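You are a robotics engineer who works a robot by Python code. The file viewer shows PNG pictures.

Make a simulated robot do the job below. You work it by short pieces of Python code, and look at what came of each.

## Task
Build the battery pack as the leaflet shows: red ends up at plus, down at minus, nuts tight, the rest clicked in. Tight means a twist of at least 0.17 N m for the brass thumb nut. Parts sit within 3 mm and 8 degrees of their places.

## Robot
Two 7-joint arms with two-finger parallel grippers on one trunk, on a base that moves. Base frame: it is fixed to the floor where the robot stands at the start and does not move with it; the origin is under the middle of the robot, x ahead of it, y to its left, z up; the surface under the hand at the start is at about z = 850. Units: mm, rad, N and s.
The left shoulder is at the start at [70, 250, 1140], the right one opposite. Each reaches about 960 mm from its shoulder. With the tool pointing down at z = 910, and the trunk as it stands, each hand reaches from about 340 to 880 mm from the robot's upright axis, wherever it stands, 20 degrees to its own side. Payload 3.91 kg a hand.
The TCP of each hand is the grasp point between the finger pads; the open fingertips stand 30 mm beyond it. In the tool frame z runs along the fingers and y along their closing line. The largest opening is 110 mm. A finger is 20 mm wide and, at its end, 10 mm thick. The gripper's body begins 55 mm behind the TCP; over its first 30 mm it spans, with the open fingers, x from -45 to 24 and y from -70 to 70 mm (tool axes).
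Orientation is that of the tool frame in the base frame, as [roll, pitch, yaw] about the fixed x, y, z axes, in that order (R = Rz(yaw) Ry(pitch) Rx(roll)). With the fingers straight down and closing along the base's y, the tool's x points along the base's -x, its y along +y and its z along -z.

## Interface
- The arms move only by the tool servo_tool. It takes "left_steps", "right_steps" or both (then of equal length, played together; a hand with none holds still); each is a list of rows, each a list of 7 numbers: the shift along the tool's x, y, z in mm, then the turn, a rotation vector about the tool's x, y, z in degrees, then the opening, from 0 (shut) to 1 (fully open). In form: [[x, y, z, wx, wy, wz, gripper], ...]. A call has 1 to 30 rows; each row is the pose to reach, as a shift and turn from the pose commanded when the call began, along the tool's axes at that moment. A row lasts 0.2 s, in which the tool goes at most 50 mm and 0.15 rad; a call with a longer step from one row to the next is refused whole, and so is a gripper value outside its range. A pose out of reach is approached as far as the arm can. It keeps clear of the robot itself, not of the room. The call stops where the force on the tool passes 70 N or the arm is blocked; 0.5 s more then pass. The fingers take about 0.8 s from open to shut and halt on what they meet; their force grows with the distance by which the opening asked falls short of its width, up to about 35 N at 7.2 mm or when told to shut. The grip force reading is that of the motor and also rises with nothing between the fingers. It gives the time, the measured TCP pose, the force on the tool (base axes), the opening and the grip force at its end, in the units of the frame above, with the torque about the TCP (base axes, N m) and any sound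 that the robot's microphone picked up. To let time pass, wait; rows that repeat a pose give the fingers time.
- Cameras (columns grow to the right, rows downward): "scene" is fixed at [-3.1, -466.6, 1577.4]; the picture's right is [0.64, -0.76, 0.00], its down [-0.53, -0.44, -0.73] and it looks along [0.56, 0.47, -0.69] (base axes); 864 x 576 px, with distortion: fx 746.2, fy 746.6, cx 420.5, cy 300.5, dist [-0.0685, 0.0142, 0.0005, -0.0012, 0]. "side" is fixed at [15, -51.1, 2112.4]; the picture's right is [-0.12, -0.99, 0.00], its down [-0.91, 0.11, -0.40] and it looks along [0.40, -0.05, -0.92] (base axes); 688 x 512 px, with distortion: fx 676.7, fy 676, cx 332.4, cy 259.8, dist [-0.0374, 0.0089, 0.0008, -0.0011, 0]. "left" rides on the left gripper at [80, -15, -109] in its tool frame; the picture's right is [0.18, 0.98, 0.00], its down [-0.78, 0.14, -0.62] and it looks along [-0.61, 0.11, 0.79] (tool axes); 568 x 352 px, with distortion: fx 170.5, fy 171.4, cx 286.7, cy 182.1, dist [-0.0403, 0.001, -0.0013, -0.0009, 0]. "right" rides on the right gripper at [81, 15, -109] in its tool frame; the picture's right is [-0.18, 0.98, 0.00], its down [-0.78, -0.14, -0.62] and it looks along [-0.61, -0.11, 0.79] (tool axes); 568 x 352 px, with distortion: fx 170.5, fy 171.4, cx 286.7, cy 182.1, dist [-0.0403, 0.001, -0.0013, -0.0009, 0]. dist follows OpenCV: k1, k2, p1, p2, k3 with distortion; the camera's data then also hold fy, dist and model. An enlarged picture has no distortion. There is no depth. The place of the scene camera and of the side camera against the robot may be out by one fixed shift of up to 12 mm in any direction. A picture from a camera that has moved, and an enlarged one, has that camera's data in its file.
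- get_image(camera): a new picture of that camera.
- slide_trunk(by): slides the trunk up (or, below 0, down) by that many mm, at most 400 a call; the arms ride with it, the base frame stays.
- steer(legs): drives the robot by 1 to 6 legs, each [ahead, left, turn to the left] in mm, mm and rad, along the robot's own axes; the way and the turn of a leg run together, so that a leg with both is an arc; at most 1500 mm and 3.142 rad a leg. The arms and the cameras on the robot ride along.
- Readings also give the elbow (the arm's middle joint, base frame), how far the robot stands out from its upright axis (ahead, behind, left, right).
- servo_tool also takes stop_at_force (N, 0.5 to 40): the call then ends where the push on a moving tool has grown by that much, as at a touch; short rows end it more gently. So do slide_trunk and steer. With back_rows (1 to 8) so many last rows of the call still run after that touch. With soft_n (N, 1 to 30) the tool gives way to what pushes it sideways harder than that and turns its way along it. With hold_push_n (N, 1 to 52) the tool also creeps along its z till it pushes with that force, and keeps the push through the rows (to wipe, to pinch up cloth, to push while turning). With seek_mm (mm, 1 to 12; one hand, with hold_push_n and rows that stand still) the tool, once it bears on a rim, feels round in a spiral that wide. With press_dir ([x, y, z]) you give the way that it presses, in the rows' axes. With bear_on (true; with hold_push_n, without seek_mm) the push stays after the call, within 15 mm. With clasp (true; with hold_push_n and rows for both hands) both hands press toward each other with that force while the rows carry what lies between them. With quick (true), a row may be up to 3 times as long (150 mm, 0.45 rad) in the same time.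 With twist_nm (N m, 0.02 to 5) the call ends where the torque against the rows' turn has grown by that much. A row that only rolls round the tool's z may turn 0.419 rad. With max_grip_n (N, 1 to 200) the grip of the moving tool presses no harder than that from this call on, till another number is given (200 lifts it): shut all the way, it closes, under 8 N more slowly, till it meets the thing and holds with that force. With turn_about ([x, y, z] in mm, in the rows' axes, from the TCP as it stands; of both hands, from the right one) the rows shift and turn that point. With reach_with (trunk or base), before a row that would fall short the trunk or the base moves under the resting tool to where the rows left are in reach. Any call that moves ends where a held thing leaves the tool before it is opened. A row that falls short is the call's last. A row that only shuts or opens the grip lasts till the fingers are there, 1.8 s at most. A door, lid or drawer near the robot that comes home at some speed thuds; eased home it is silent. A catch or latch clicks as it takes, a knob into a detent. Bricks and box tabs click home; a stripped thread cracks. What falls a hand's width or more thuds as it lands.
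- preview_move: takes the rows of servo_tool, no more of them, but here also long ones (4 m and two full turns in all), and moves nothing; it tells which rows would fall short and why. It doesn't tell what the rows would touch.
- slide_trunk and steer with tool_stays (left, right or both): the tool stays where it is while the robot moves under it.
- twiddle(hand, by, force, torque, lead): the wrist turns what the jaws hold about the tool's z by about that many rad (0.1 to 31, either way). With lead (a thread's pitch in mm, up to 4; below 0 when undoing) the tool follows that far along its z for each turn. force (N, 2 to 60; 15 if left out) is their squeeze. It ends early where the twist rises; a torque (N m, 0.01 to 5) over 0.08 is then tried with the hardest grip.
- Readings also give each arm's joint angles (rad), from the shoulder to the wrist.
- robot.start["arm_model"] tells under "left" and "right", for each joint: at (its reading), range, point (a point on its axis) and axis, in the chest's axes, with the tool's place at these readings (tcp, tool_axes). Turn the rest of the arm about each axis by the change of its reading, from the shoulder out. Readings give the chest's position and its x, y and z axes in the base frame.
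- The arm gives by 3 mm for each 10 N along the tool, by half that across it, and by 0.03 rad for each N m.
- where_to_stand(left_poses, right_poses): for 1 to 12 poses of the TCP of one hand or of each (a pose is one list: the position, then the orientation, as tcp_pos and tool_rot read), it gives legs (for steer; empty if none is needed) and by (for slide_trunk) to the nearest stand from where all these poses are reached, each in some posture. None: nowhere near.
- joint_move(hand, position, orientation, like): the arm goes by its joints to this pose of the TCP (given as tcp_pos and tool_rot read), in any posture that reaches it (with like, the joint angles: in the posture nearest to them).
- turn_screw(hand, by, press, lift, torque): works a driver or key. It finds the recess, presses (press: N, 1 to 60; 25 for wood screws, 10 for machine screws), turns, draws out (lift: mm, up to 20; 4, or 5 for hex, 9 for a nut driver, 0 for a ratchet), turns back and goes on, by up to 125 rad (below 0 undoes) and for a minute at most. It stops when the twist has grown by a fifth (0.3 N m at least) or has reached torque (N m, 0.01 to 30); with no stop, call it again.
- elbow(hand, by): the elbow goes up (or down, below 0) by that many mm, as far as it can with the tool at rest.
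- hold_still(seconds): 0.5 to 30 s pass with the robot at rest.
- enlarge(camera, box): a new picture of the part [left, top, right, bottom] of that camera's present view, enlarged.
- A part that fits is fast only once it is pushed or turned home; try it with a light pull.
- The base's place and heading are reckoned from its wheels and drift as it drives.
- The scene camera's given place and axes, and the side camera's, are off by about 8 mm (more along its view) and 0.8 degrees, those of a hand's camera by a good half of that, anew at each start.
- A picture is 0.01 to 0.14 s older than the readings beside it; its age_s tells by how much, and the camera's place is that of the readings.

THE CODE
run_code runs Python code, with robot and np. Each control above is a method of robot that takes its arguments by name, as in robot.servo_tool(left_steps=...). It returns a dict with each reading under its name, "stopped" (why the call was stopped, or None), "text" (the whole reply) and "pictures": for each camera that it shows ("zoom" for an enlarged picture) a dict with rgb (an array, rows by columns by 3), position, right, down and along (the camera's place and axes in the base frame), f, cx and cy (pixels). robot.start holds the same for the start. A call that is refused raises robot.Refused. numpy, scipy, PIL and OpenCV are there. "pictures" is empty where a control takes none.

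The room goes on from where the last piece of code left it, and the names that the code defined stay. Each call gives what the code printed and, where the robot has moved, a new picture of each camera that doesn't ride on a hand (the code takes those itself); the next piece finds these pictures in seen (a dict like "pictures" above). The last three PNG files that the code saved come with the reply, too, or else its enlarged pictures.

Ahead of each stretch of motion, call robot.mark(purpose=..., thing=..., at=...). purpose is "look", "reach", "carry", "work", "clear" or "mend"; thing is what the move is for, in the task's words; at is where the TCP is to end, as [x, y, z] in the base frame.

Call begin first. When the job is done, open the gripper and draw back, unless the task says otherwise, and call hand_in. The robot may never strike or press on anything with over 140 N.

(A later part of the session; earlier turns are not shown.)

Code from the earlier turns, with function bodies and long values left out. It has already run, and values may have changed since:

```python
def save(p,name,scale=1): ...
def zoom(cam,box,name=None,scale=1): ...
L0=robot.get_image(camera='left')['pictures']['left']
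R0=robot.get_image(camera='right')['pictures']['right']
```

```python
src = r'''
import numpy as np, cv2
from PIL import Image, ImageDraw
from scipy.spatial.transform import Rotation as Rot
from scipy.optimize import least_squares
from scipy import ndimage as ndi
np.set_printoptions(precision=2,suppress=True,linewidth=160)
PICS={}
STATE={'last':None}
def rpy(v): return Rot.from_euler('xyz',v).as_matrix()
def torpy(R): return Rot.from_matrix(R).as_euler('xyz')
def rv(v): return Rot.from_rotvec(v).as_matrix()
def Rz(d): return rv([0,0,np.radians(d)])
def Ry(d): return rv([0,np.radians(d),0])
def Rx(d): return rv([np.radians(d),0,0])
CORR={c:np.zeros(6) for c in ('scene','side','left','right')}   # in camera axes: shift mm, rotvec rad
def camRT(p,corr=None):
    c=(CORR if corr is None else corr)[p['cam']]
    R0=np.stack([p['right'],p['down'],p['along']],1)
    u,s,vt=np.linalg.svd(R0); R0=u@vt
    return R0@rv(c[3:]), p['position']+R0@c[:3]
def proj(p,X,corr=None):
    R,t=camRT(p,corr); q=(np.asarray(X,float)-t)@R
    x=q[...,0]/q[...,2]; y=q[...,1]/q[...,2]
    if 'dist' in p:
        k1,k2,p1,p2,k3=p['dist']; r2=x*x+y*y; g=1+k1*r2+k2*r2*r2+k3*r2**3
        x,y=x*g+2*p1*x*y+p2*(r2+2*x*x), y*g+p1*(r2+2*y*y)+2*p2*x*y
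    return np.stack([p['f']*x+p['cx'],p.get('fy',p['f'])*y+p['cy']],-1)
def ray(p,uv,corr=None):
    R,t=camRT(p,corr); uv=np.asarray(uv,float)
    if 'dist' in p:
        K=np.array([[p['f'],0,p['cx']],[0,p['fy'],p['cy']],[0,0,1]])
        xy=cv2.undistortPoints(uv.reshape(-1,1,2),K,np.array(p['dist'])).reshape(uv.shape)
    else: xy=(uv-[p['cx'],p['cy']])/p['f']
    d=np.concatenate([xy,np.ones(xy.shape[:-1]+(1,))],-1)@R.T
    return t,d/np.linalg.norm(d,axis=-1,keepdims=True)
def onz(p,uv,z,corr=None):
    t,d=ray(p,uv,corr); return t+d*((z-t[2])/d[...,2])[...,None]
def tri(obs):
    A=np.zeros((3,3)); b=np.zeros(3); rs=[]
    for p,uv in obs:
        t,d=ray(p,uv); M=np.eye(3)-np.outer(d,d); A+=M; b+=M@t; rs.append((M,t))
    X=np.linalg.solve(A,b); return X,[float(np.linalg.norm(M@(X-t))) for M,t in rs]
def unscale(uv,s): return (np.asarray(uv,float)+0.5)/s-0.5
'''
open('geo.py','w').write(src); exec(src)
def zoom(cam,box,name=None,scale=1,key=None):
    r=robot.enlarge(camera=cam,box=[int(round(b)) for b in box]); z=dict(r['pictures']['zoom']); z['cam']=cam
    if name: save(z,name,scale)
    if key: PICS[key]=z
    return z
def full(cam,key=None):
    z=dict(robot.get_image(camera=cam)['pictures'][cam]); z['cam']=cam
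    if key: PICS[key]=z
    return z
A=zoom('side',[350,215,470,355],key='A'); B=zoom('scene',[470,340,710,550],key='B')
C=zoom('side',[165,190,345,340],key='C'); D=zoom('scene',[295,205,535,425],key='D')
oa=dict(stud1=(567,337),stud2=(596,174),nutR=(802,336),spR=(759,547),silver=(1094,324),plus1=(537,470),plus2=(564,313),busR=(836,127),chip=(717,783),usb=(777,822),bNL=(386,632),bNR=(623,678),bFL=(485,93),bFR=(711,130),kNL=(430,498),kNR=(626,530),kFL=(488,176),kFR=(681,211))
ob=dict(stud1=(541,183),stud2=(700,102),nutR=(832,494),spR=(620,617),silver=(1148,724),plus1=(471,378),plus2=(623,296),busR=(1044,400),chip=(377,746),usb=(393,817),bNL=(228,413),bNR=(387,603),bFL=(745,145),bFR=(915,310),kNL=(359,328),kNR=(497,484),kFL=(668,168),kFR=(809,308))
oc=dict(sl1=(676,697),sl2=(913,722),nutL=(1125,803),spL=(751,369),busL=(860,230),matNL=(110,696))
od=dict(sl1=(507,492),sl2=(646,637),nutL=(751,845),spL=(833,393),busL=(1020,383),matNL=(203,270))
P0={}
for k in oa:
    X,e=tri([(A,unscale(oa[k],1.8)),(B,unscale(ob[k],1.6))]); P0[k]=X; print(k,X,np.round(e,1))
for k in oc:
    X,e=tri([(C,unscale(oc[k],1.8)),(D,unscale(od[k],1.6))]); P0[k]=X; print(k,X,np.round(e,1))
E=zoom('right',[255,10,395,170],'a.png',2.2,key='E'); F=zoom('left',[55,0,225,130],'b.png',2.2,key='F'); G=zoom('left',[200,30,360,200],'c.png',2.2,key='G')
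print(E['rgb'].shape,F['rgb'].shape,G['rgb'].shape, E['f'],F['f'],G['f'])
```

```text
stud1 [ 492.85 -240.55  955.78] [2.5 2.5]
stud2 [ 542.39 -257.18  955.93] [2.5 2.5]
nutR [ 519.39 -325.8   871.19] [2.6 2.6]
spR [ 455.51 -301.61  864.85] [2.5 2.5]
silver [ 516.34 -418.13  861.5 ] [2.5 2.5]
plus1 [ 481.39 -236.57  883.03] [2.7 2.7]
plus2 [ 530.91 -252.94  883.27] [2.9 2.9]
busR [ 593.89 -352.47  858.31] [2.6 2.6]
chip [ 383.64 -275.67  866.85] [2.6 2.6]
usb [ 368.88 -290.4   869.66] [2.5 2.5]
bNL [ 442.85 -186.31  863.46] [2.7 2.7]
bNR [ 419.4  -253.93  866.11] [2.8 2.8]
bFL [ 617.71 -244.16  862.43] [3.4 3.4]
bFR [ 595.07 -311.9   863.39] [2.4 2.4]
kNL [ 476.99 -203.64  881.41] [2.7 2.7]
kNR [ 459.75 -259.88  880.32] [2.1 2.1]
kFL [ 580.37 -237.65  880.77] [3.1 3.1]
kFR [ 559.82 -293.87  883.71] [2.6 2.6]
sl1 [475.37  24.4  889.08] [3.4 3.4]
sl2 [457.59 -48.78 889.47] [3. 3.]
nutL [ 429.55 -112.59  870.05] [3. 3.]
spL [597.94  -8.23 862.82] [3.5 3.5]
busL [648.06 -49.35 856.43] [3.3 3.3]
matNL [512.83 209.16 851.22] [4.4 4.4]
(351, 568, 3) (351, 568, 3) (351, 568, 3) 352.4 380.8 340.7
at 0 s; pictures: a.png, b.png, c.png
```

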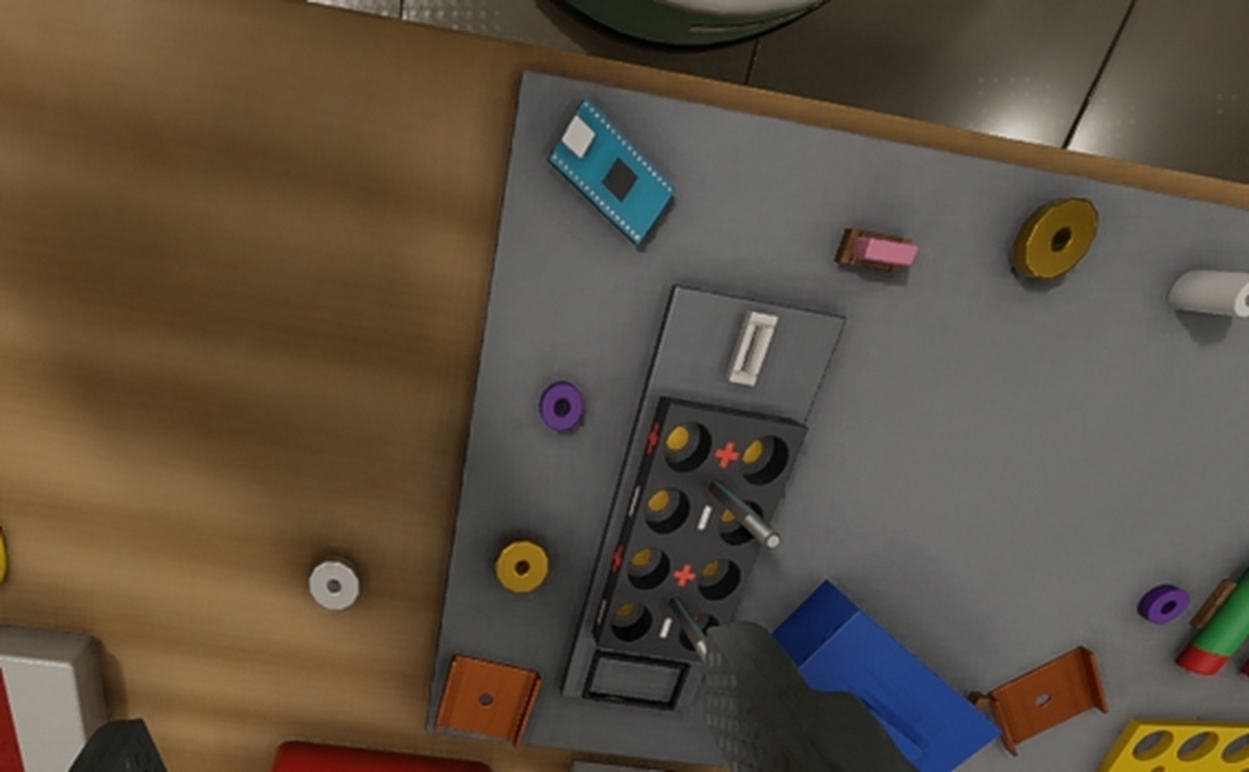

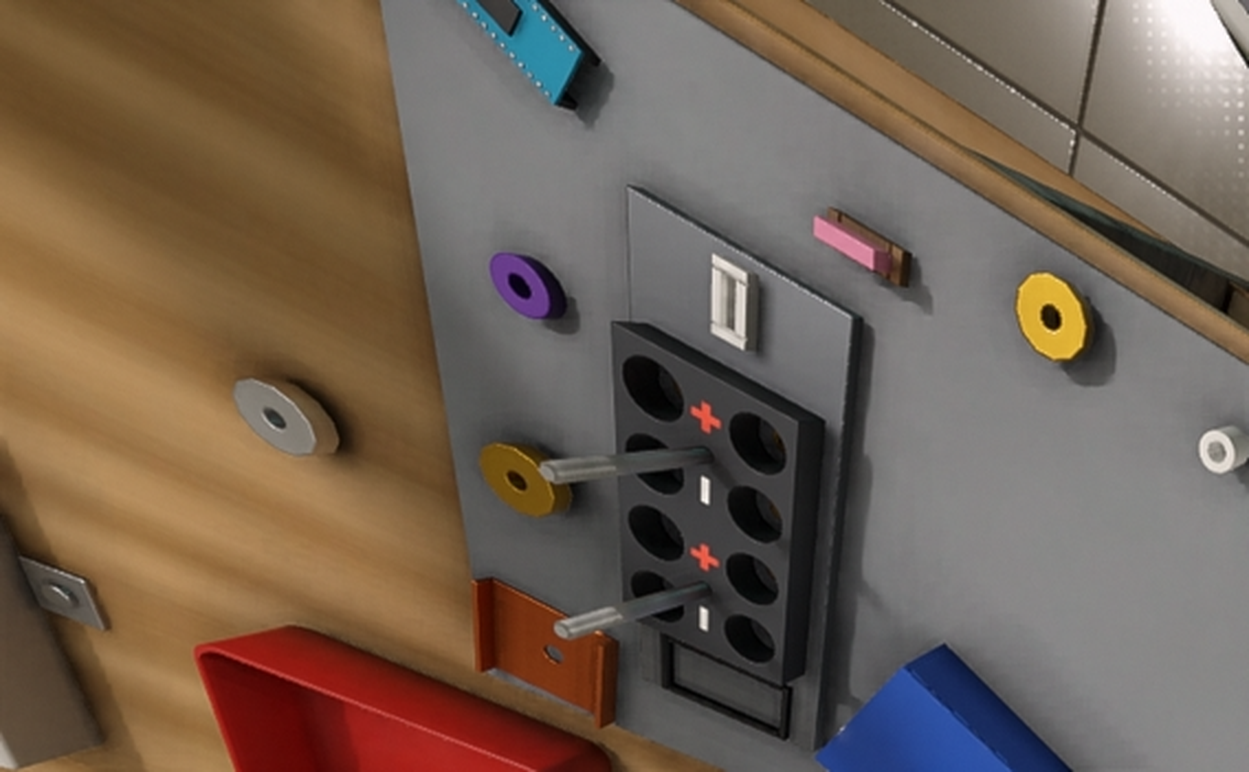

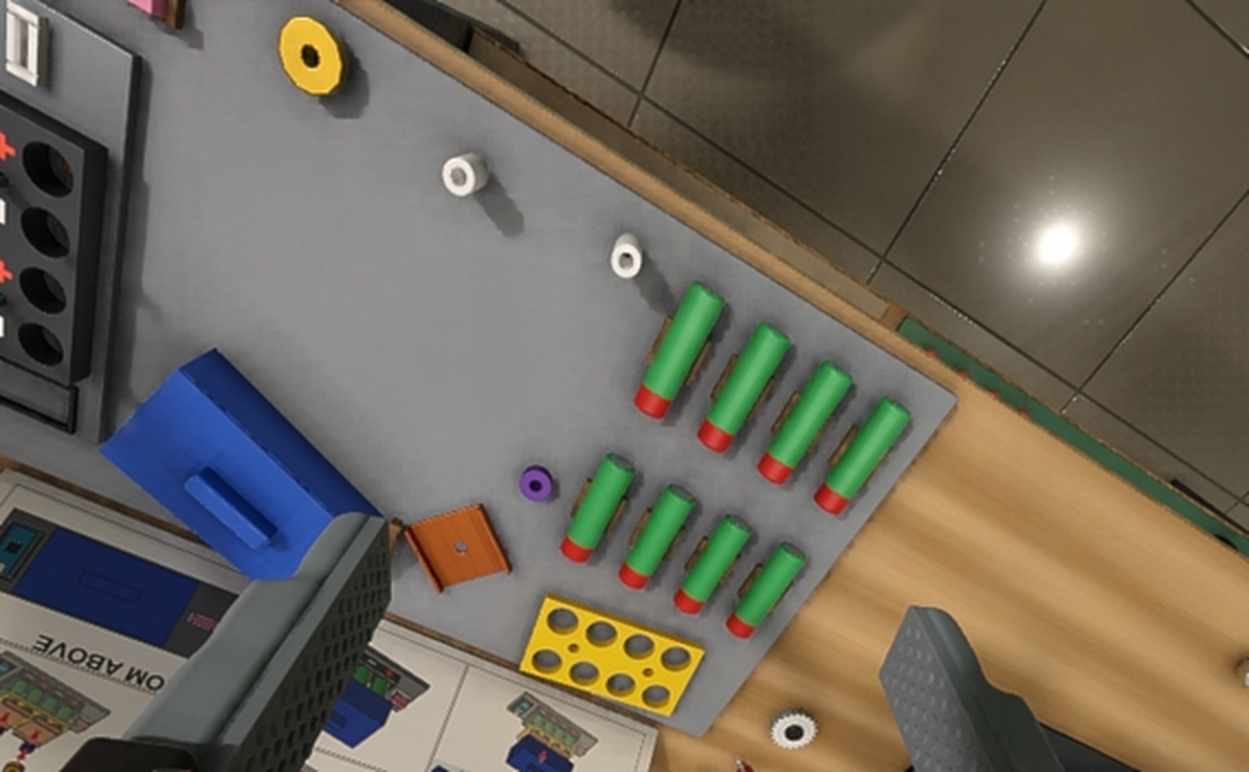

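```python
src2=r'''
OBS=[]   # (pic, name, uv, sigma_px)
PTS={}
EXTRA=[]  # functions (corr,pts)->residual list
def ba(verbose=True,names=None):
    names=sorted({o[1] for o in OBS})
    cams=['scene','side','left','right']
    x0=np.concatenate([CORR[c]*[1,1,1,1000,1000,1000] for c in cams]+[PTS[n] for n in names])
    idx={n:i for i,n in enumerate(names)}
    groups={}
    for p,n,uv,s in OBS: groups.setdefault(id(p),[p,[],[],[]]); g=groups[id(p)]; g[1].append(idx[n]); g[2].append(uv); g[3].append(s)
    groups=[(g[0],np.array(g[1]),np.array(g[2],float),np.array(g[3],float)) for g in groups.values()]
    pri={'scene':[7,7,9,9,9,9],'side':[7,7,9,9,9,9],'left':[2.5,2.5,3.5,5,5,5],'right':[2.5,2.5,3.5,5,5,5]}
    def unpack(x):
        return {c:x[6*i:6*i+6]/[1,1,1,1000,1000,1000] for i,c in enumerate(cams)}, x[24:].reshape(-1,3)
    def res(x):
        co,P=unpack(x); out=[x[6*i:6*i+6]/pri[c] for i,c in enumerate(cams)]
        for p,ii,uv,s in groups: out.append(((proj(p,P[ii],co)-uv)/s[:,None]).ravel())
        pd={n:P[i] for n,i in idx.items()}
        for f in EXTRA: out.append(np.ravel(f(co,pd)))
        out.append(((P-x0[24:].reshape(-1,3))/300).ravel())
        return np.concatenate(out)
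    s=least_squares(res,x0,loss='soft_l1',f_scale=2.0)
    co,P=unpack(s.x)
    for c in cams: CORR[c]=co[c]
    for n,i in idx.items(): PTS[n]=P[i].copy()
    cov=np.linalg.inv(s.jac.T@s.jac); sd=np.sqrt(np.diag(cov))
    if verbose:
        for i,c in enumerate(cams): print(c,s.x[6*i:6*i+6],'+-',sd[6*i:6*i+6])
        print('cost',s.cost,'n',len(OBS))
    return {n:sd[24+3*i:27+3*i] for n,i in idx.items()}
def report(th=2.0):
    for p,n,uv,s in OBS:
        e=proj(p,PTS[n])-uv
        if np.linalg.norm(e)/s>th:
            R,t=camRT(p); print('  res',p['cam'],n,e,'px',np.round(np.linalg.norm(e)/p['f']*((PTS[n]-t)@R)[2],2),'mm')
'''
open('geo.py','a').write(src2); exec(src2)
oe=dict(stud1=(772,540),nutR=(522,568),spR=(562,407),silver=(334,586),plus1=(726,454),plus2=(684,575),busR=(486,699),chip=(619,179),usb=(578,134),nutL=(1062,238),spL=(1166,605),busL=(1043,699),bNR=(675,286),bNL=(845,317))
of=dict(stud1=(547,470),stud2=(563,630),nutR=(516,480),spR=(519,285),silver=(273,418),plus1=(705,416),plus2=(704,557),busR=(553,653),nutL=(1051,317),sl2=(1218,452),bNR=(628,186),bNL=(856,318))
og=dict(nutL=(310,56),sl2=(459,177),sl1=(626,261),spL=(536,485),busL=(460,547),matNL=(957,397))
PTS.update(P0)
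for p,o,s in ((A,oa,1.8),(B,ob,1.6),(C,oc,1.8),(D,od,1.6),(E,oe,2.2),(F,of,2.2),(G,og,2.2)):
    for k,uv in o.items(): OBS.append((p,k,unscale(uv,s),(2.5 if k[0] in 'bkm' and not k.startswith('bus') else 1.0)/s))
sd=ba(); report()
for k in PTS: print(k,PTS[k],sd[k])
```

```text
scene [-3.24 -1.42 -2.52 -1.68 -5.13  4.66] +- [2.83 3.08 4.05 3.6  3.3  3.34]
side [-8.64 -5.3  -1.2  -4.52  5.08  5.5 ] +- [4.06 4.08 6.06 3.53 3.42 3.08]
left [-0.86 -1.14 -3.33 -0.73 -0.09  0.83] +- [2.12 1.94 2.92 3.53 3.44 3.1 ]
right [ 0.22  0.29  3.67 -5.44  3.53 -1.24] +- [2.06 1.89 2.91 3.79 3.5  3.14]
cost 12.555628002238265 n 80
stud1 [ 489.38 -236.65  956.2 ] [2.69 2.09 3.74]
stud2 [ 539.29 -253.3   955.56] [2.88 2.16 3.8 ]
nutR [ 514.75 -322.03  872.14] [2.94 2.43 4.35]
spR [ 450.91 -297.61  866.15] [2.74 2.34 4.33]
silver [ 511.5  -414.42  862.01] [3.02 2.8  4.51]
plus1 [ 477.13 -232.68  884.37] [2.76 2.19 4.18]
plus2 [ 526.71 -249.17  884.29] [2.93 2.24 4.23]
busR [ 588.48 -348.87  859.64] [3.28 2.59 4.52]
chip [ 379.45 -271.41  867.81] [2.59 2.27 4.27]
usb [ 364.57 -286.07  870.75] [2.57 2.3  4.24]
bNL [ 438.91 -181.95  864.39] [2.71 2.2  4.36]
bNR [ 416.2  -249.64  865.28] [2.66 2.26 4.35]
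bFL [ 612.85 -240.67  863.78] [3.62 2.39 4.9 ]
bFR [ 590.07 -308.27  864.49] [3.53 2.51 4.9 ]
kNL [ 472.87 -199.62  882.68] [2.93 2.22 4.56]
kNR [ 455.5  -255.81  881.3 ] [2.92 2.28 4.6 ]
kFL [ 575.87 -234.03  881.95] [3.38 2.32 4.69]
kFR [ 555.31 -290.18  884.58] [3.3  2.4  4.67]
sl1 [471.53  28.26 891.8 ] [2.8  2.5  4.26]
sl2 [453.79 -44.66 891.55] [2.7  2.27 4.15]
nutL [ 425.58 -108.39  872.16] [2.64 2.18 4.23]
spL [593.5   -4.85 864.99] [3.3  2.51 4.54]
busL [642.6  -46.39 859.71] [3.53 2.44 4.6 ]
matNL [508.23 211.89 856.06] [3.28 3.56 5.06]
at 0 s; pictures: none, as the robot has not moved
```

```python
H=zoom('scene',[285,60,435,185],'a.png',1.6,key='H'); I=zoom('scene',[590,230,830,420],'b.png',1.6,key='I')
J=zoom('left',[140,120,420,250],'c.png',2.4,key='J')
```

```text
at 0 s; pictures: a.png, b.png, c.png
```

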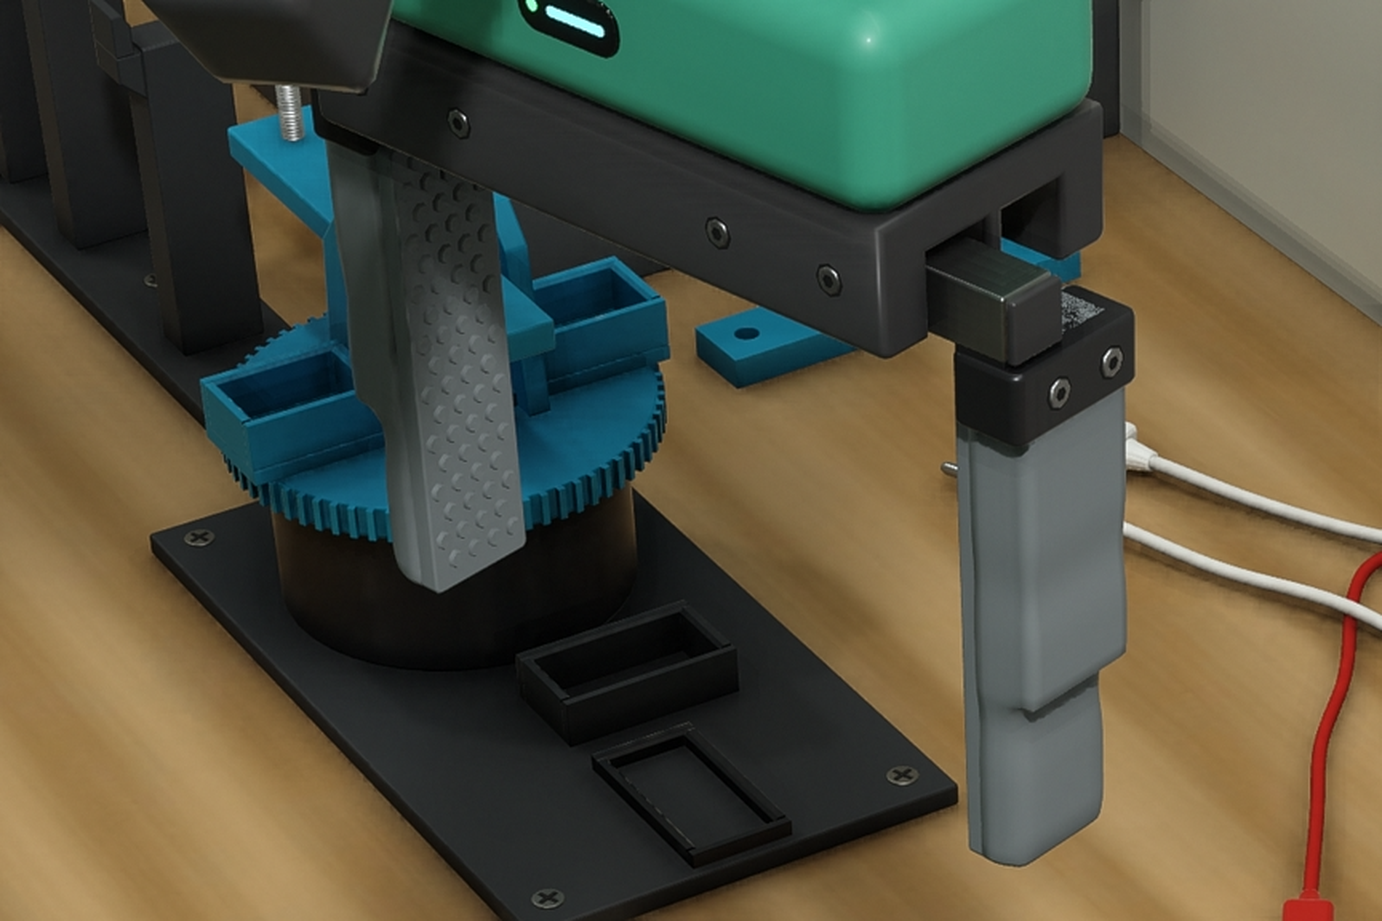

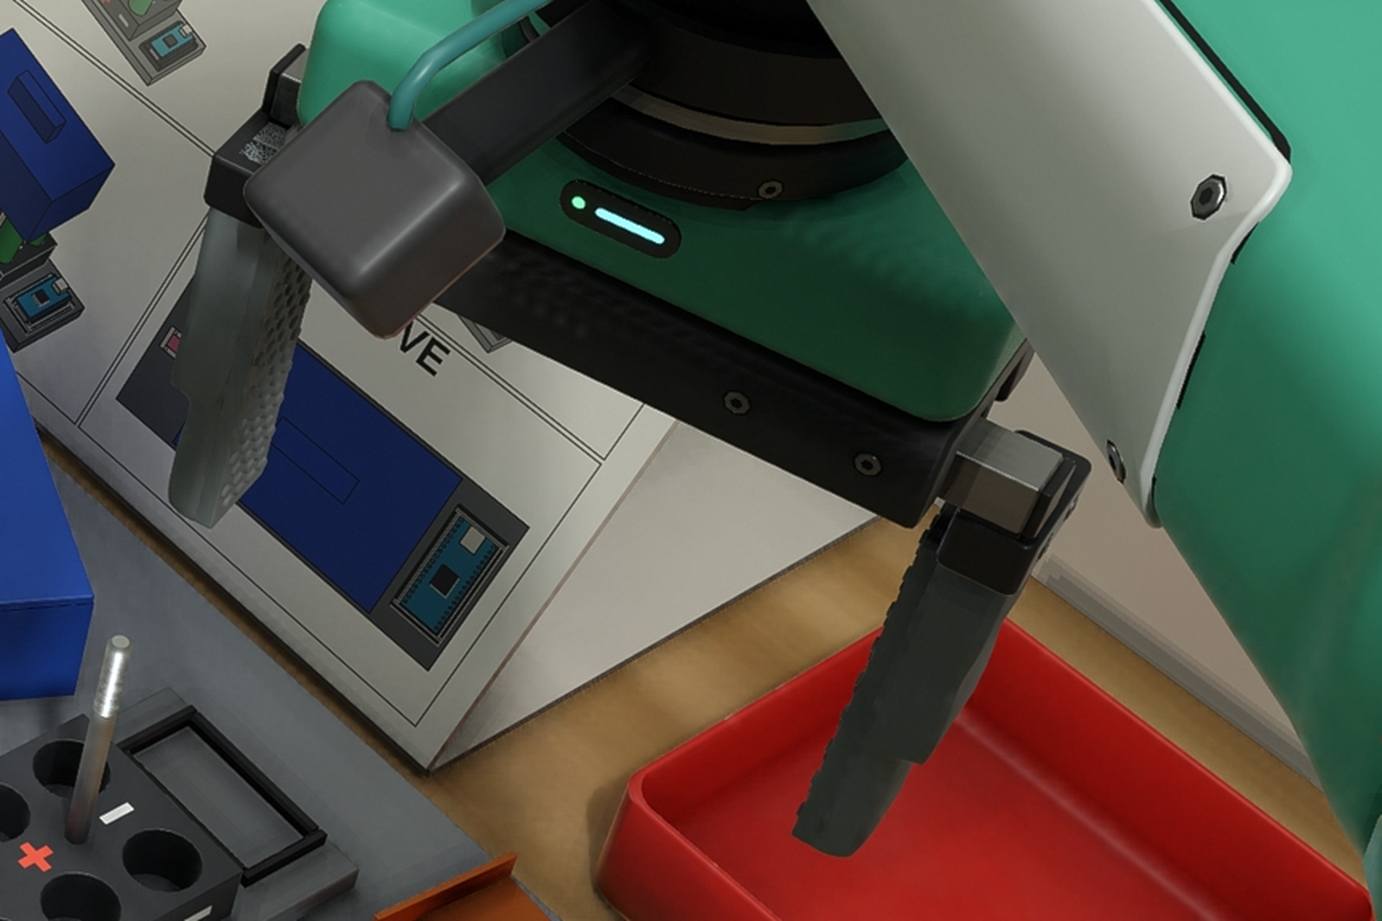

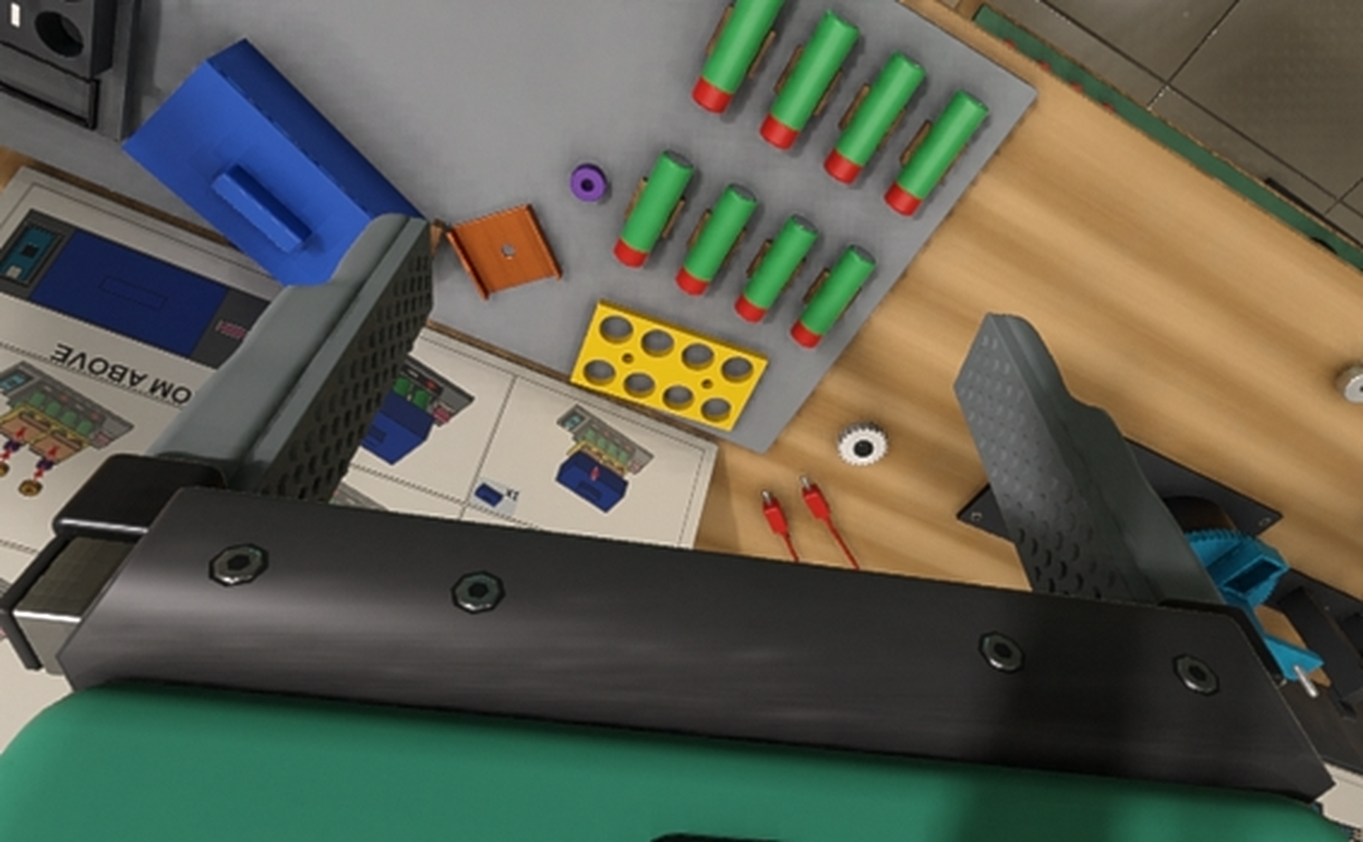

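```python
src3=r'''
def upd(r):
    STATE['last']=r; return r
def pose(h,r=None):
    r=r or STATE['last']; return np.array(r[h+'_tcp_pos'],float), rpy(r[h+'_tool_rot'])
def overlay(p,curves,name,scale=2,crop=None,pts=()):
    im=Image.fromarray(p['rgb']); im=im.resize((int(im.width*scale),int(im.height*scale)),Image.BICUBIC); d=ImageDraw.Draw(im)
    for c in curves:
        col=(255,0,255)
        if isinstance(c,tuple): c,col=c
        uv=(proj(p,np.asarray(c,float))+0.5)*scale-0.5
        d.line([tuple(a) for a in uv],fill=col,width=1)
    for X in pts:
        u,v=(proj(p,np.asarray(X,float))+0.5)*scale-0.5
        d.line([(u-5,v),(u+5,v)],fill=(0,255,255)); d.line([(u,v-5),(u,v+5)],fill=(0,255,255))
    if crop: im=im.crop([int(c*scale) for c in crop])
    if name: im.save(name)
    return im
def circle(c,r,n=(0,0,1),N=48):
    n=np.array(n,float); n/=np.linalg.norm(n); a=np.cross(n,[1,0,0] if abs(n[0])<0.9 else [0,1,0]); a/=np.linalg.norm(a); b=np.cross(n,a)
    t=np.linspace(0,2*np.pi,N+1); return np.asarray(c,float)+r*(np.outer(np.cos(t),a)+np.outer(np.sin(t),b))
def boxw(lo,hi,t=np.zeros(3),R=np.eye(3)):
    x0,y0,z0=lo; x1,y1,z1=hi
    L=[[(x0,y0,z),(x1,y0,z),(x1,y1,z),(x0,y1,z),(x0,y0,z)] for z in (z0,z1)]+[[(x,y,z0),(x,y,z1)] for x in (x0,x1) for y in (y0,y1)]
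    return [np.array(l,float)@R.T+t for l in L]
def fingers(t,R,op):
    o=op/2; return boxw((-10,o,5),(10,o+10,30),t,R)+boxw((-10,-o-10,5),(10,-o,30),t,R)+boxw((-10,o,-45),(10,o+15,5),t,R)+boxw((-10,-o-15,-45),(10,-o,5),t,R)
def tile(ims,name,cols=2):
    w=max(i.width for i in ims); h=max(i.height for i in ims); rows=(len(ims)+cols-1)//cols
    o=Image.new('RGB',(w*cols,h*rows))
    for k,i in enumerate(ims): o.paste(i,((k%cols)*w,(k//cols)*h))
    o.save(name)
'''
open('geo.py','a').write(src3); exec(src3)
upd(robot.start)
tl,Rl=pose('left'); tr,Rr=pose('right')
overlay(H,fingers(tl,Rl,110),'a.png',1.6); overlay(I,fingers(tr,Rr,110),'b.png',1.6); overlay(J,fingers(tl,Rl,110),'c.png',2.4)
print(robot.start['left_tcp_pos'],robot.start['left_tool_rot'],robot.start['left_joint angles'])
```

```text
[498.7, 47.6, 1158.3] [3.14, -0.003, -3.141] [1.78, 0.41, -1.264, 1.787, -1.288, 1.902, -1.688]
at 0 s; pictures: a.png, b.png, c.png
```

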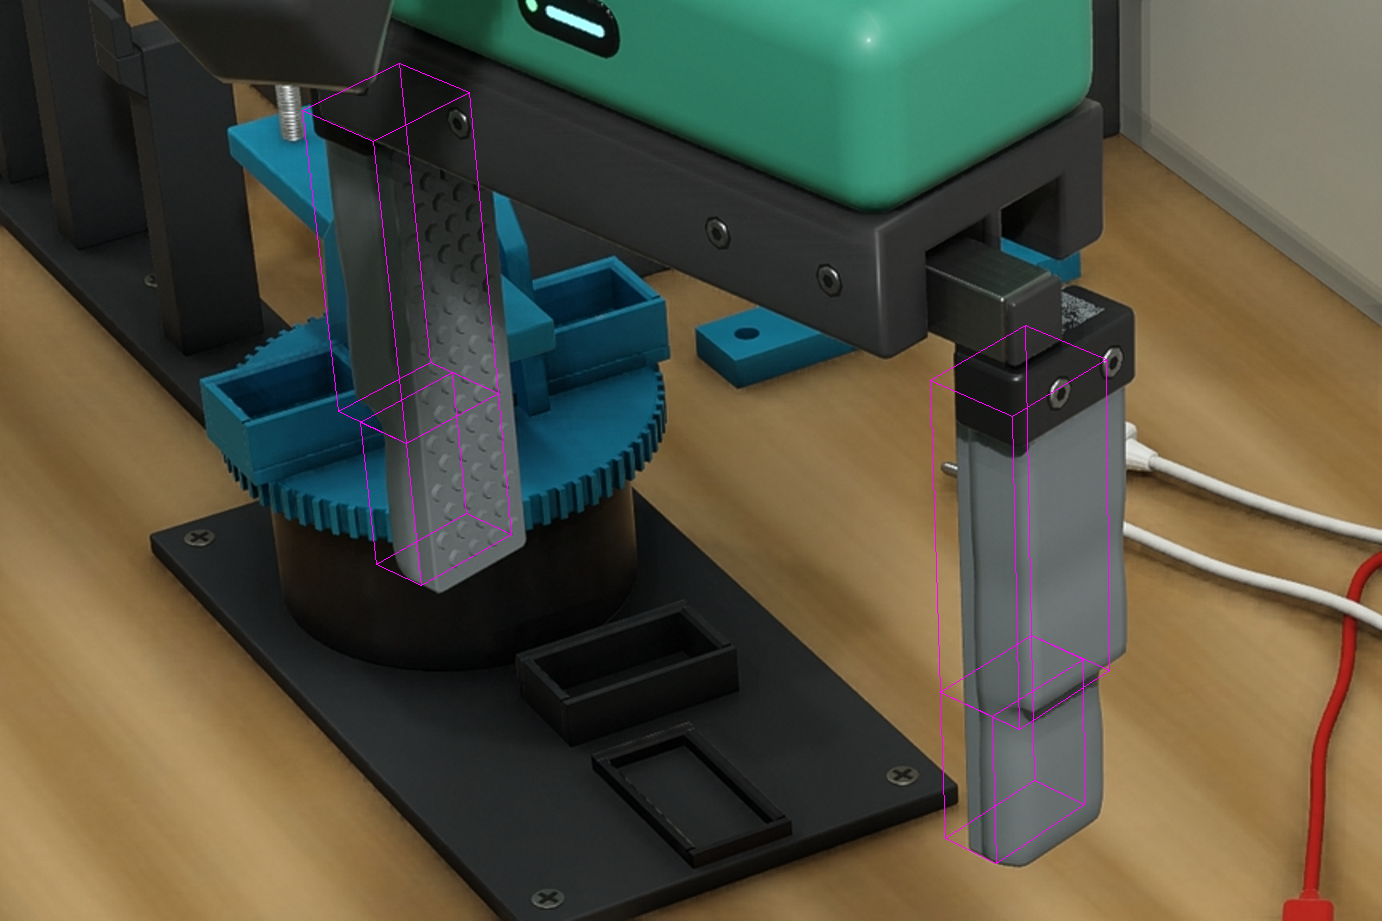

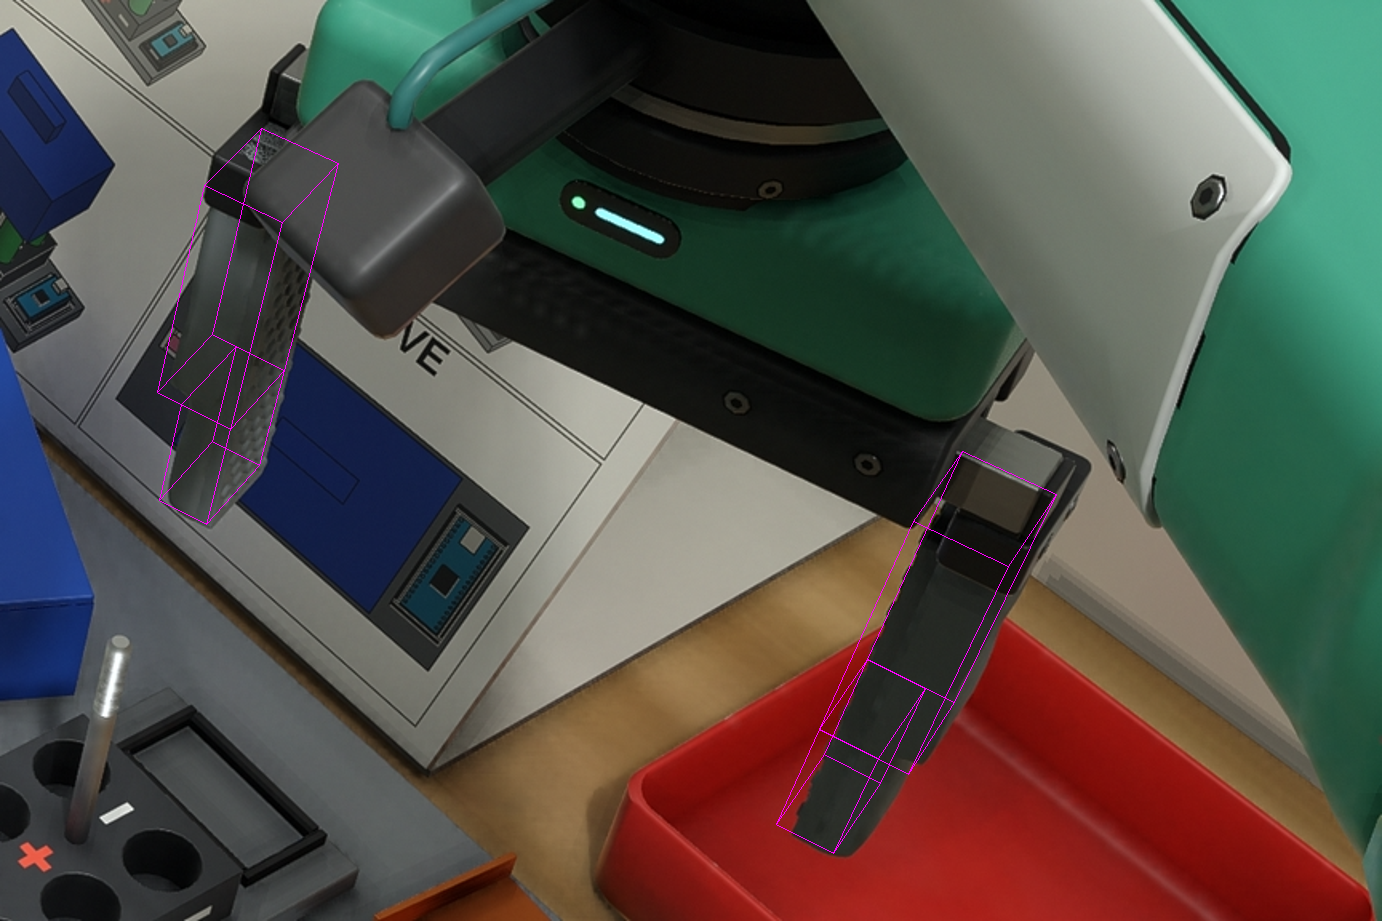

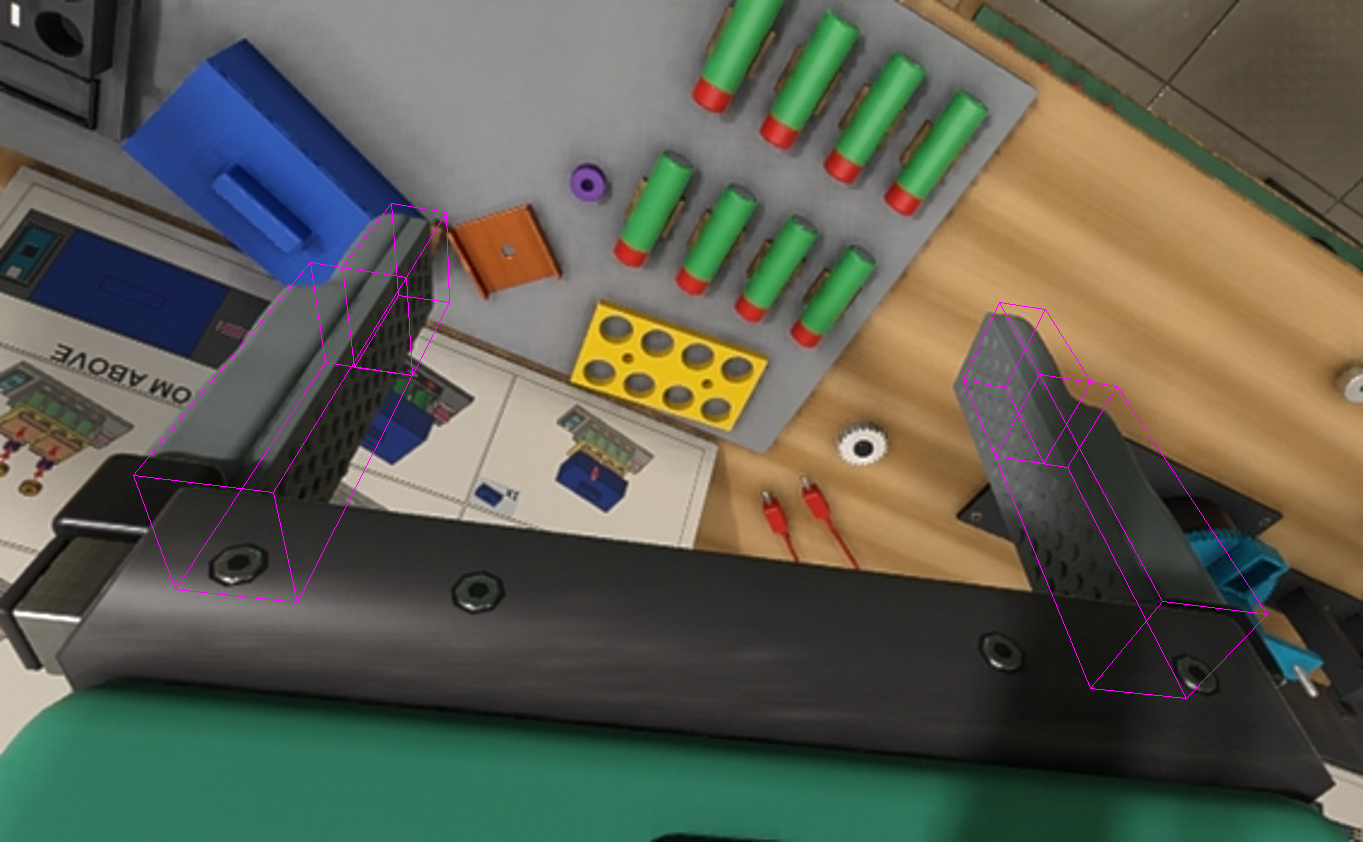

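```python
src4=r'''
def zat(cam,X,w=None,key=None,fullpic=None):
    """6x (or w px wide) enlargement centred on world point X"""
    fp=fullpic or full(cam)
    H_,W_=fp['rgb'].shape[:2]; w=w or W_/6; h=w*H_/W_
    u,v=proj(fp,X); u=np.clip(u,w/2,W_-w/2); v=np.clip(v,h/2,H_-h/2)
    return zoom(cam,[u-w/2,v-h/2,u+w/2,v+h/2],key=key)
def cropv(p,uv,half=40,scale=5,label='',curves=(),pts=()):
    u0,v0=int(round(uv[0]))-half,int(round(uv[1]))-half
    im=Image.fromarray(p['rgb']).crop((u0,v0,u0+2*half,v0+2*half))
    a=np.asarray(im).astype(float); lo,hi=np.percentile(a,[0.5,99.5]); a=np.clip((a-lo)/(hi-lo+1e-6),0,1)**0.7*255
    im=Image.fromarray(a.astype(np.uint8)).resize((2*half*scale,2*half*scale),Image.BICUBIC); d=ImageDraw.Draw(im)
    f=lambda q:((np.asarray(q,float)-[u0,v0])+0.5)*scale-0.5
    st=10 if half<=50 else 20
    for u in range((u0//st+1)*st,u0+2*half,st): x=f([u,0])[0]; d.line([(x,0),(x,6)],fill=(255,255,0)); d.text((x-8,7),str(u),fill=(255,255,0))
    for v in range((v0//st+1)*st,v0+2*half,st): y=f([0,v])[1]; d.line([(0,y),(6,y)],fill=(255,255,0)); d.text((8,y-5),str(v),fill=(255,255,0))
    for c in curves: d.line([tuple(a) for a in f(c)],fill=(255,0,255))
    for q in pts: x,y=f(q); d.ellipse([x-1.5,y-1.5,x+1.5,y+1.5],fill=(0,255,0))
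    d.text((30,2*half*scale-14),label,fill=(0,255,255))
    im.info['o']=(u0,v0,scale)
    return im
'''
open('geo.py','a').write(src4); exec(src4)
ims=[]; TZ={}
for h,(t,R) in (('left',(tl,Rl)),('right',(tr,Rr))):
    fp=full(h)
    for sy in (-1,1):
        X=t+R@[0,55*sy,30]; z=zat(h,X,fullpic=fp); TZ[h,sy]=z
        ims.append(cropv(z,proj(z,X),90,4,f'{h} {sy}')); print(h,sy,ims[-1].info, z['f'])
tile(ims,'a.png')
```

```text
left -1 {'o': (198, 89, 4)} 1000.7
left 1 {'o': (191, 87, 4)} 1000.7
right -1 {'o': (197, 87, 4)} 1002.5
right 1 {'o': (189, 86, 4)} 997.2
at 0 s; pictures: a.png
```

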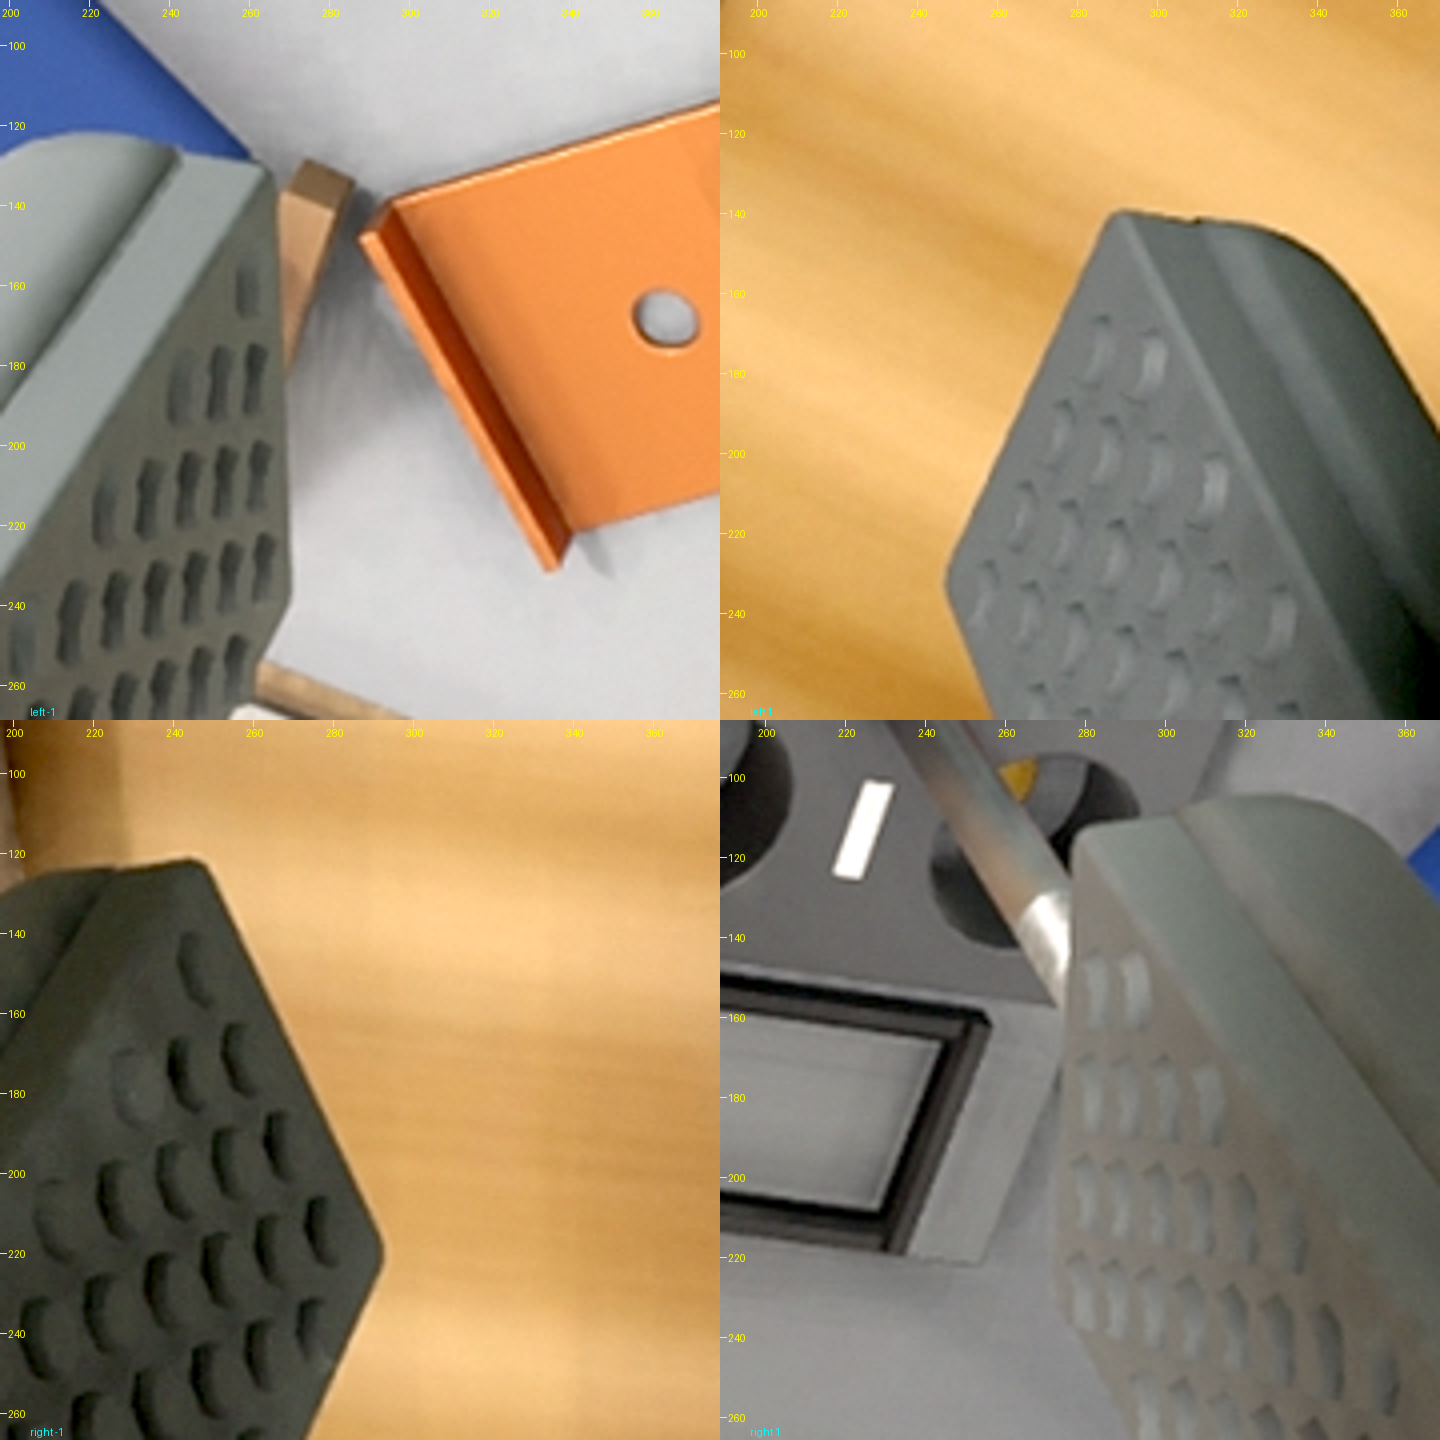

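```python
def fromcrop(o,xy): return (np.asarray(xy,float)+0.5)/o[2]-0.5+[o[0],o[1]]
TOBS=[]  # (pic, param name, sign, t, R, uv, sigma)
cs={('left',-1):((198,89,4),(273,165),(293,600)),('left',1):((191,87,4),(394,208),(221,583)),('right',-1):((197,87,4),(204,137),(388,532)),('right',1):((189,86,4),(352,109),(335,585))}
for (h,sy),(o,a,b) in cs.items():
    t,R=pose(h)
    TOBS.append((TZ[h,sy],'fin',np.array([1,sy,1]),t,R,fromcrop(o,a),0.8)); TOBS.append((TZ[h,sy],'fin',np.array([-1,sy,1]),t,R,fromcrop(o,b),0.8))
# rough screw places
for uvH,uvJ in (((827,279),(238,565)),((717,232),(478,591)),((458,123),(1001,652))):
    X,e=tri([(H,unscale(uvH,1.6)),(J,unscale(uvJ,2.4))]); print((X-tl)@Rl,e)
```

```text
[ 22.06 -48.18 -63.78] [0.7390606806521933, 0.7390606806522481]
[ 21.95 -27.65 -63.68] [0.6737953416654656, 0.6737953416655467]
[ 22.18  22.15 -63.93] [0.8284692707828817, 0.828469270783257]
at 0 s; pictures: none, as the robot has not moved
```

```python
ims=[]; SZ=[]
for h in ('left','right'):
    t,R=pose(h); fp=full(h)
    for y in (-45,-25,25,45):
        X=t+R@[22,y,-64]; z=zat(h,X,fullpic=fp); SZ.append((z,h,y))
        ims.append(cropv(z,proj(z,X),90,2,f'{h} {y}')); print(h,y,ims[-1].info)
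tile(ims,'a.png',4)
ims=[]; SZ2=[]
for cam in ('scene','side'):
  fp=full(cam)
  for h in ('left','right'):
    t,R=pose(h)
    for y in (-45,-25,25,45):
        X=t+R@[22,y,-64]; z=zat(cam,X,fullpic=fp); SZ2.append((z,h,y))
        ims.append(cropv(z,proj(z,X),45,4,f'{cam} {h} {y}')); print(cam,h,y,ims[-1].info)
tile(ims,'b.png',4); SZ2o=[i.info['o'] for i in ims]
```

```text
left -45 {'o': (201, 80, 2)}
left -25 {'o': (197, 84, 2)}
left 25 {'o': (190, 80, 2)}
left 45 {'o': (183, 78, 2)}
right -45 {'o': (204, 79, 2)}
right -25 {'o': (199, 81, 2)}
right 25 {'o': (188, 81, 2)}
right 45 {'o': (185, 80, 2)}
scene left -45 {'o': (390, 247, 4)}
scene left -25 {'o': (386, 246, 4)}
scene left 25 {'o': (392, 243, 4)}
scene left 45 {'o': (389, 246, 4)}
scene right -45 {'o': (386, 241, 4)}
scene right -25 {'o': (383, 240, 4)}
scene right 25 {'o': (386, 241, 4)}
scene right 45 {'o': (385, 241, 4)}
side left -45 {'o': (300, 212, 4)}
side left -25 {'o': (300, 209, 4)}
side left 25 {'o': (300, 211, 4)}
side left 45 {'o': (299, 211, 4)}
side right -45 {'o': (298, 209, 4)}
side right -25 {'o': (297, 212, 4)}
side right 25 {'o': (297, 210, 4)}
side right 45 {'o': (297, 210, 4)}
at 0 s; pictures: a.png, b.png
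```

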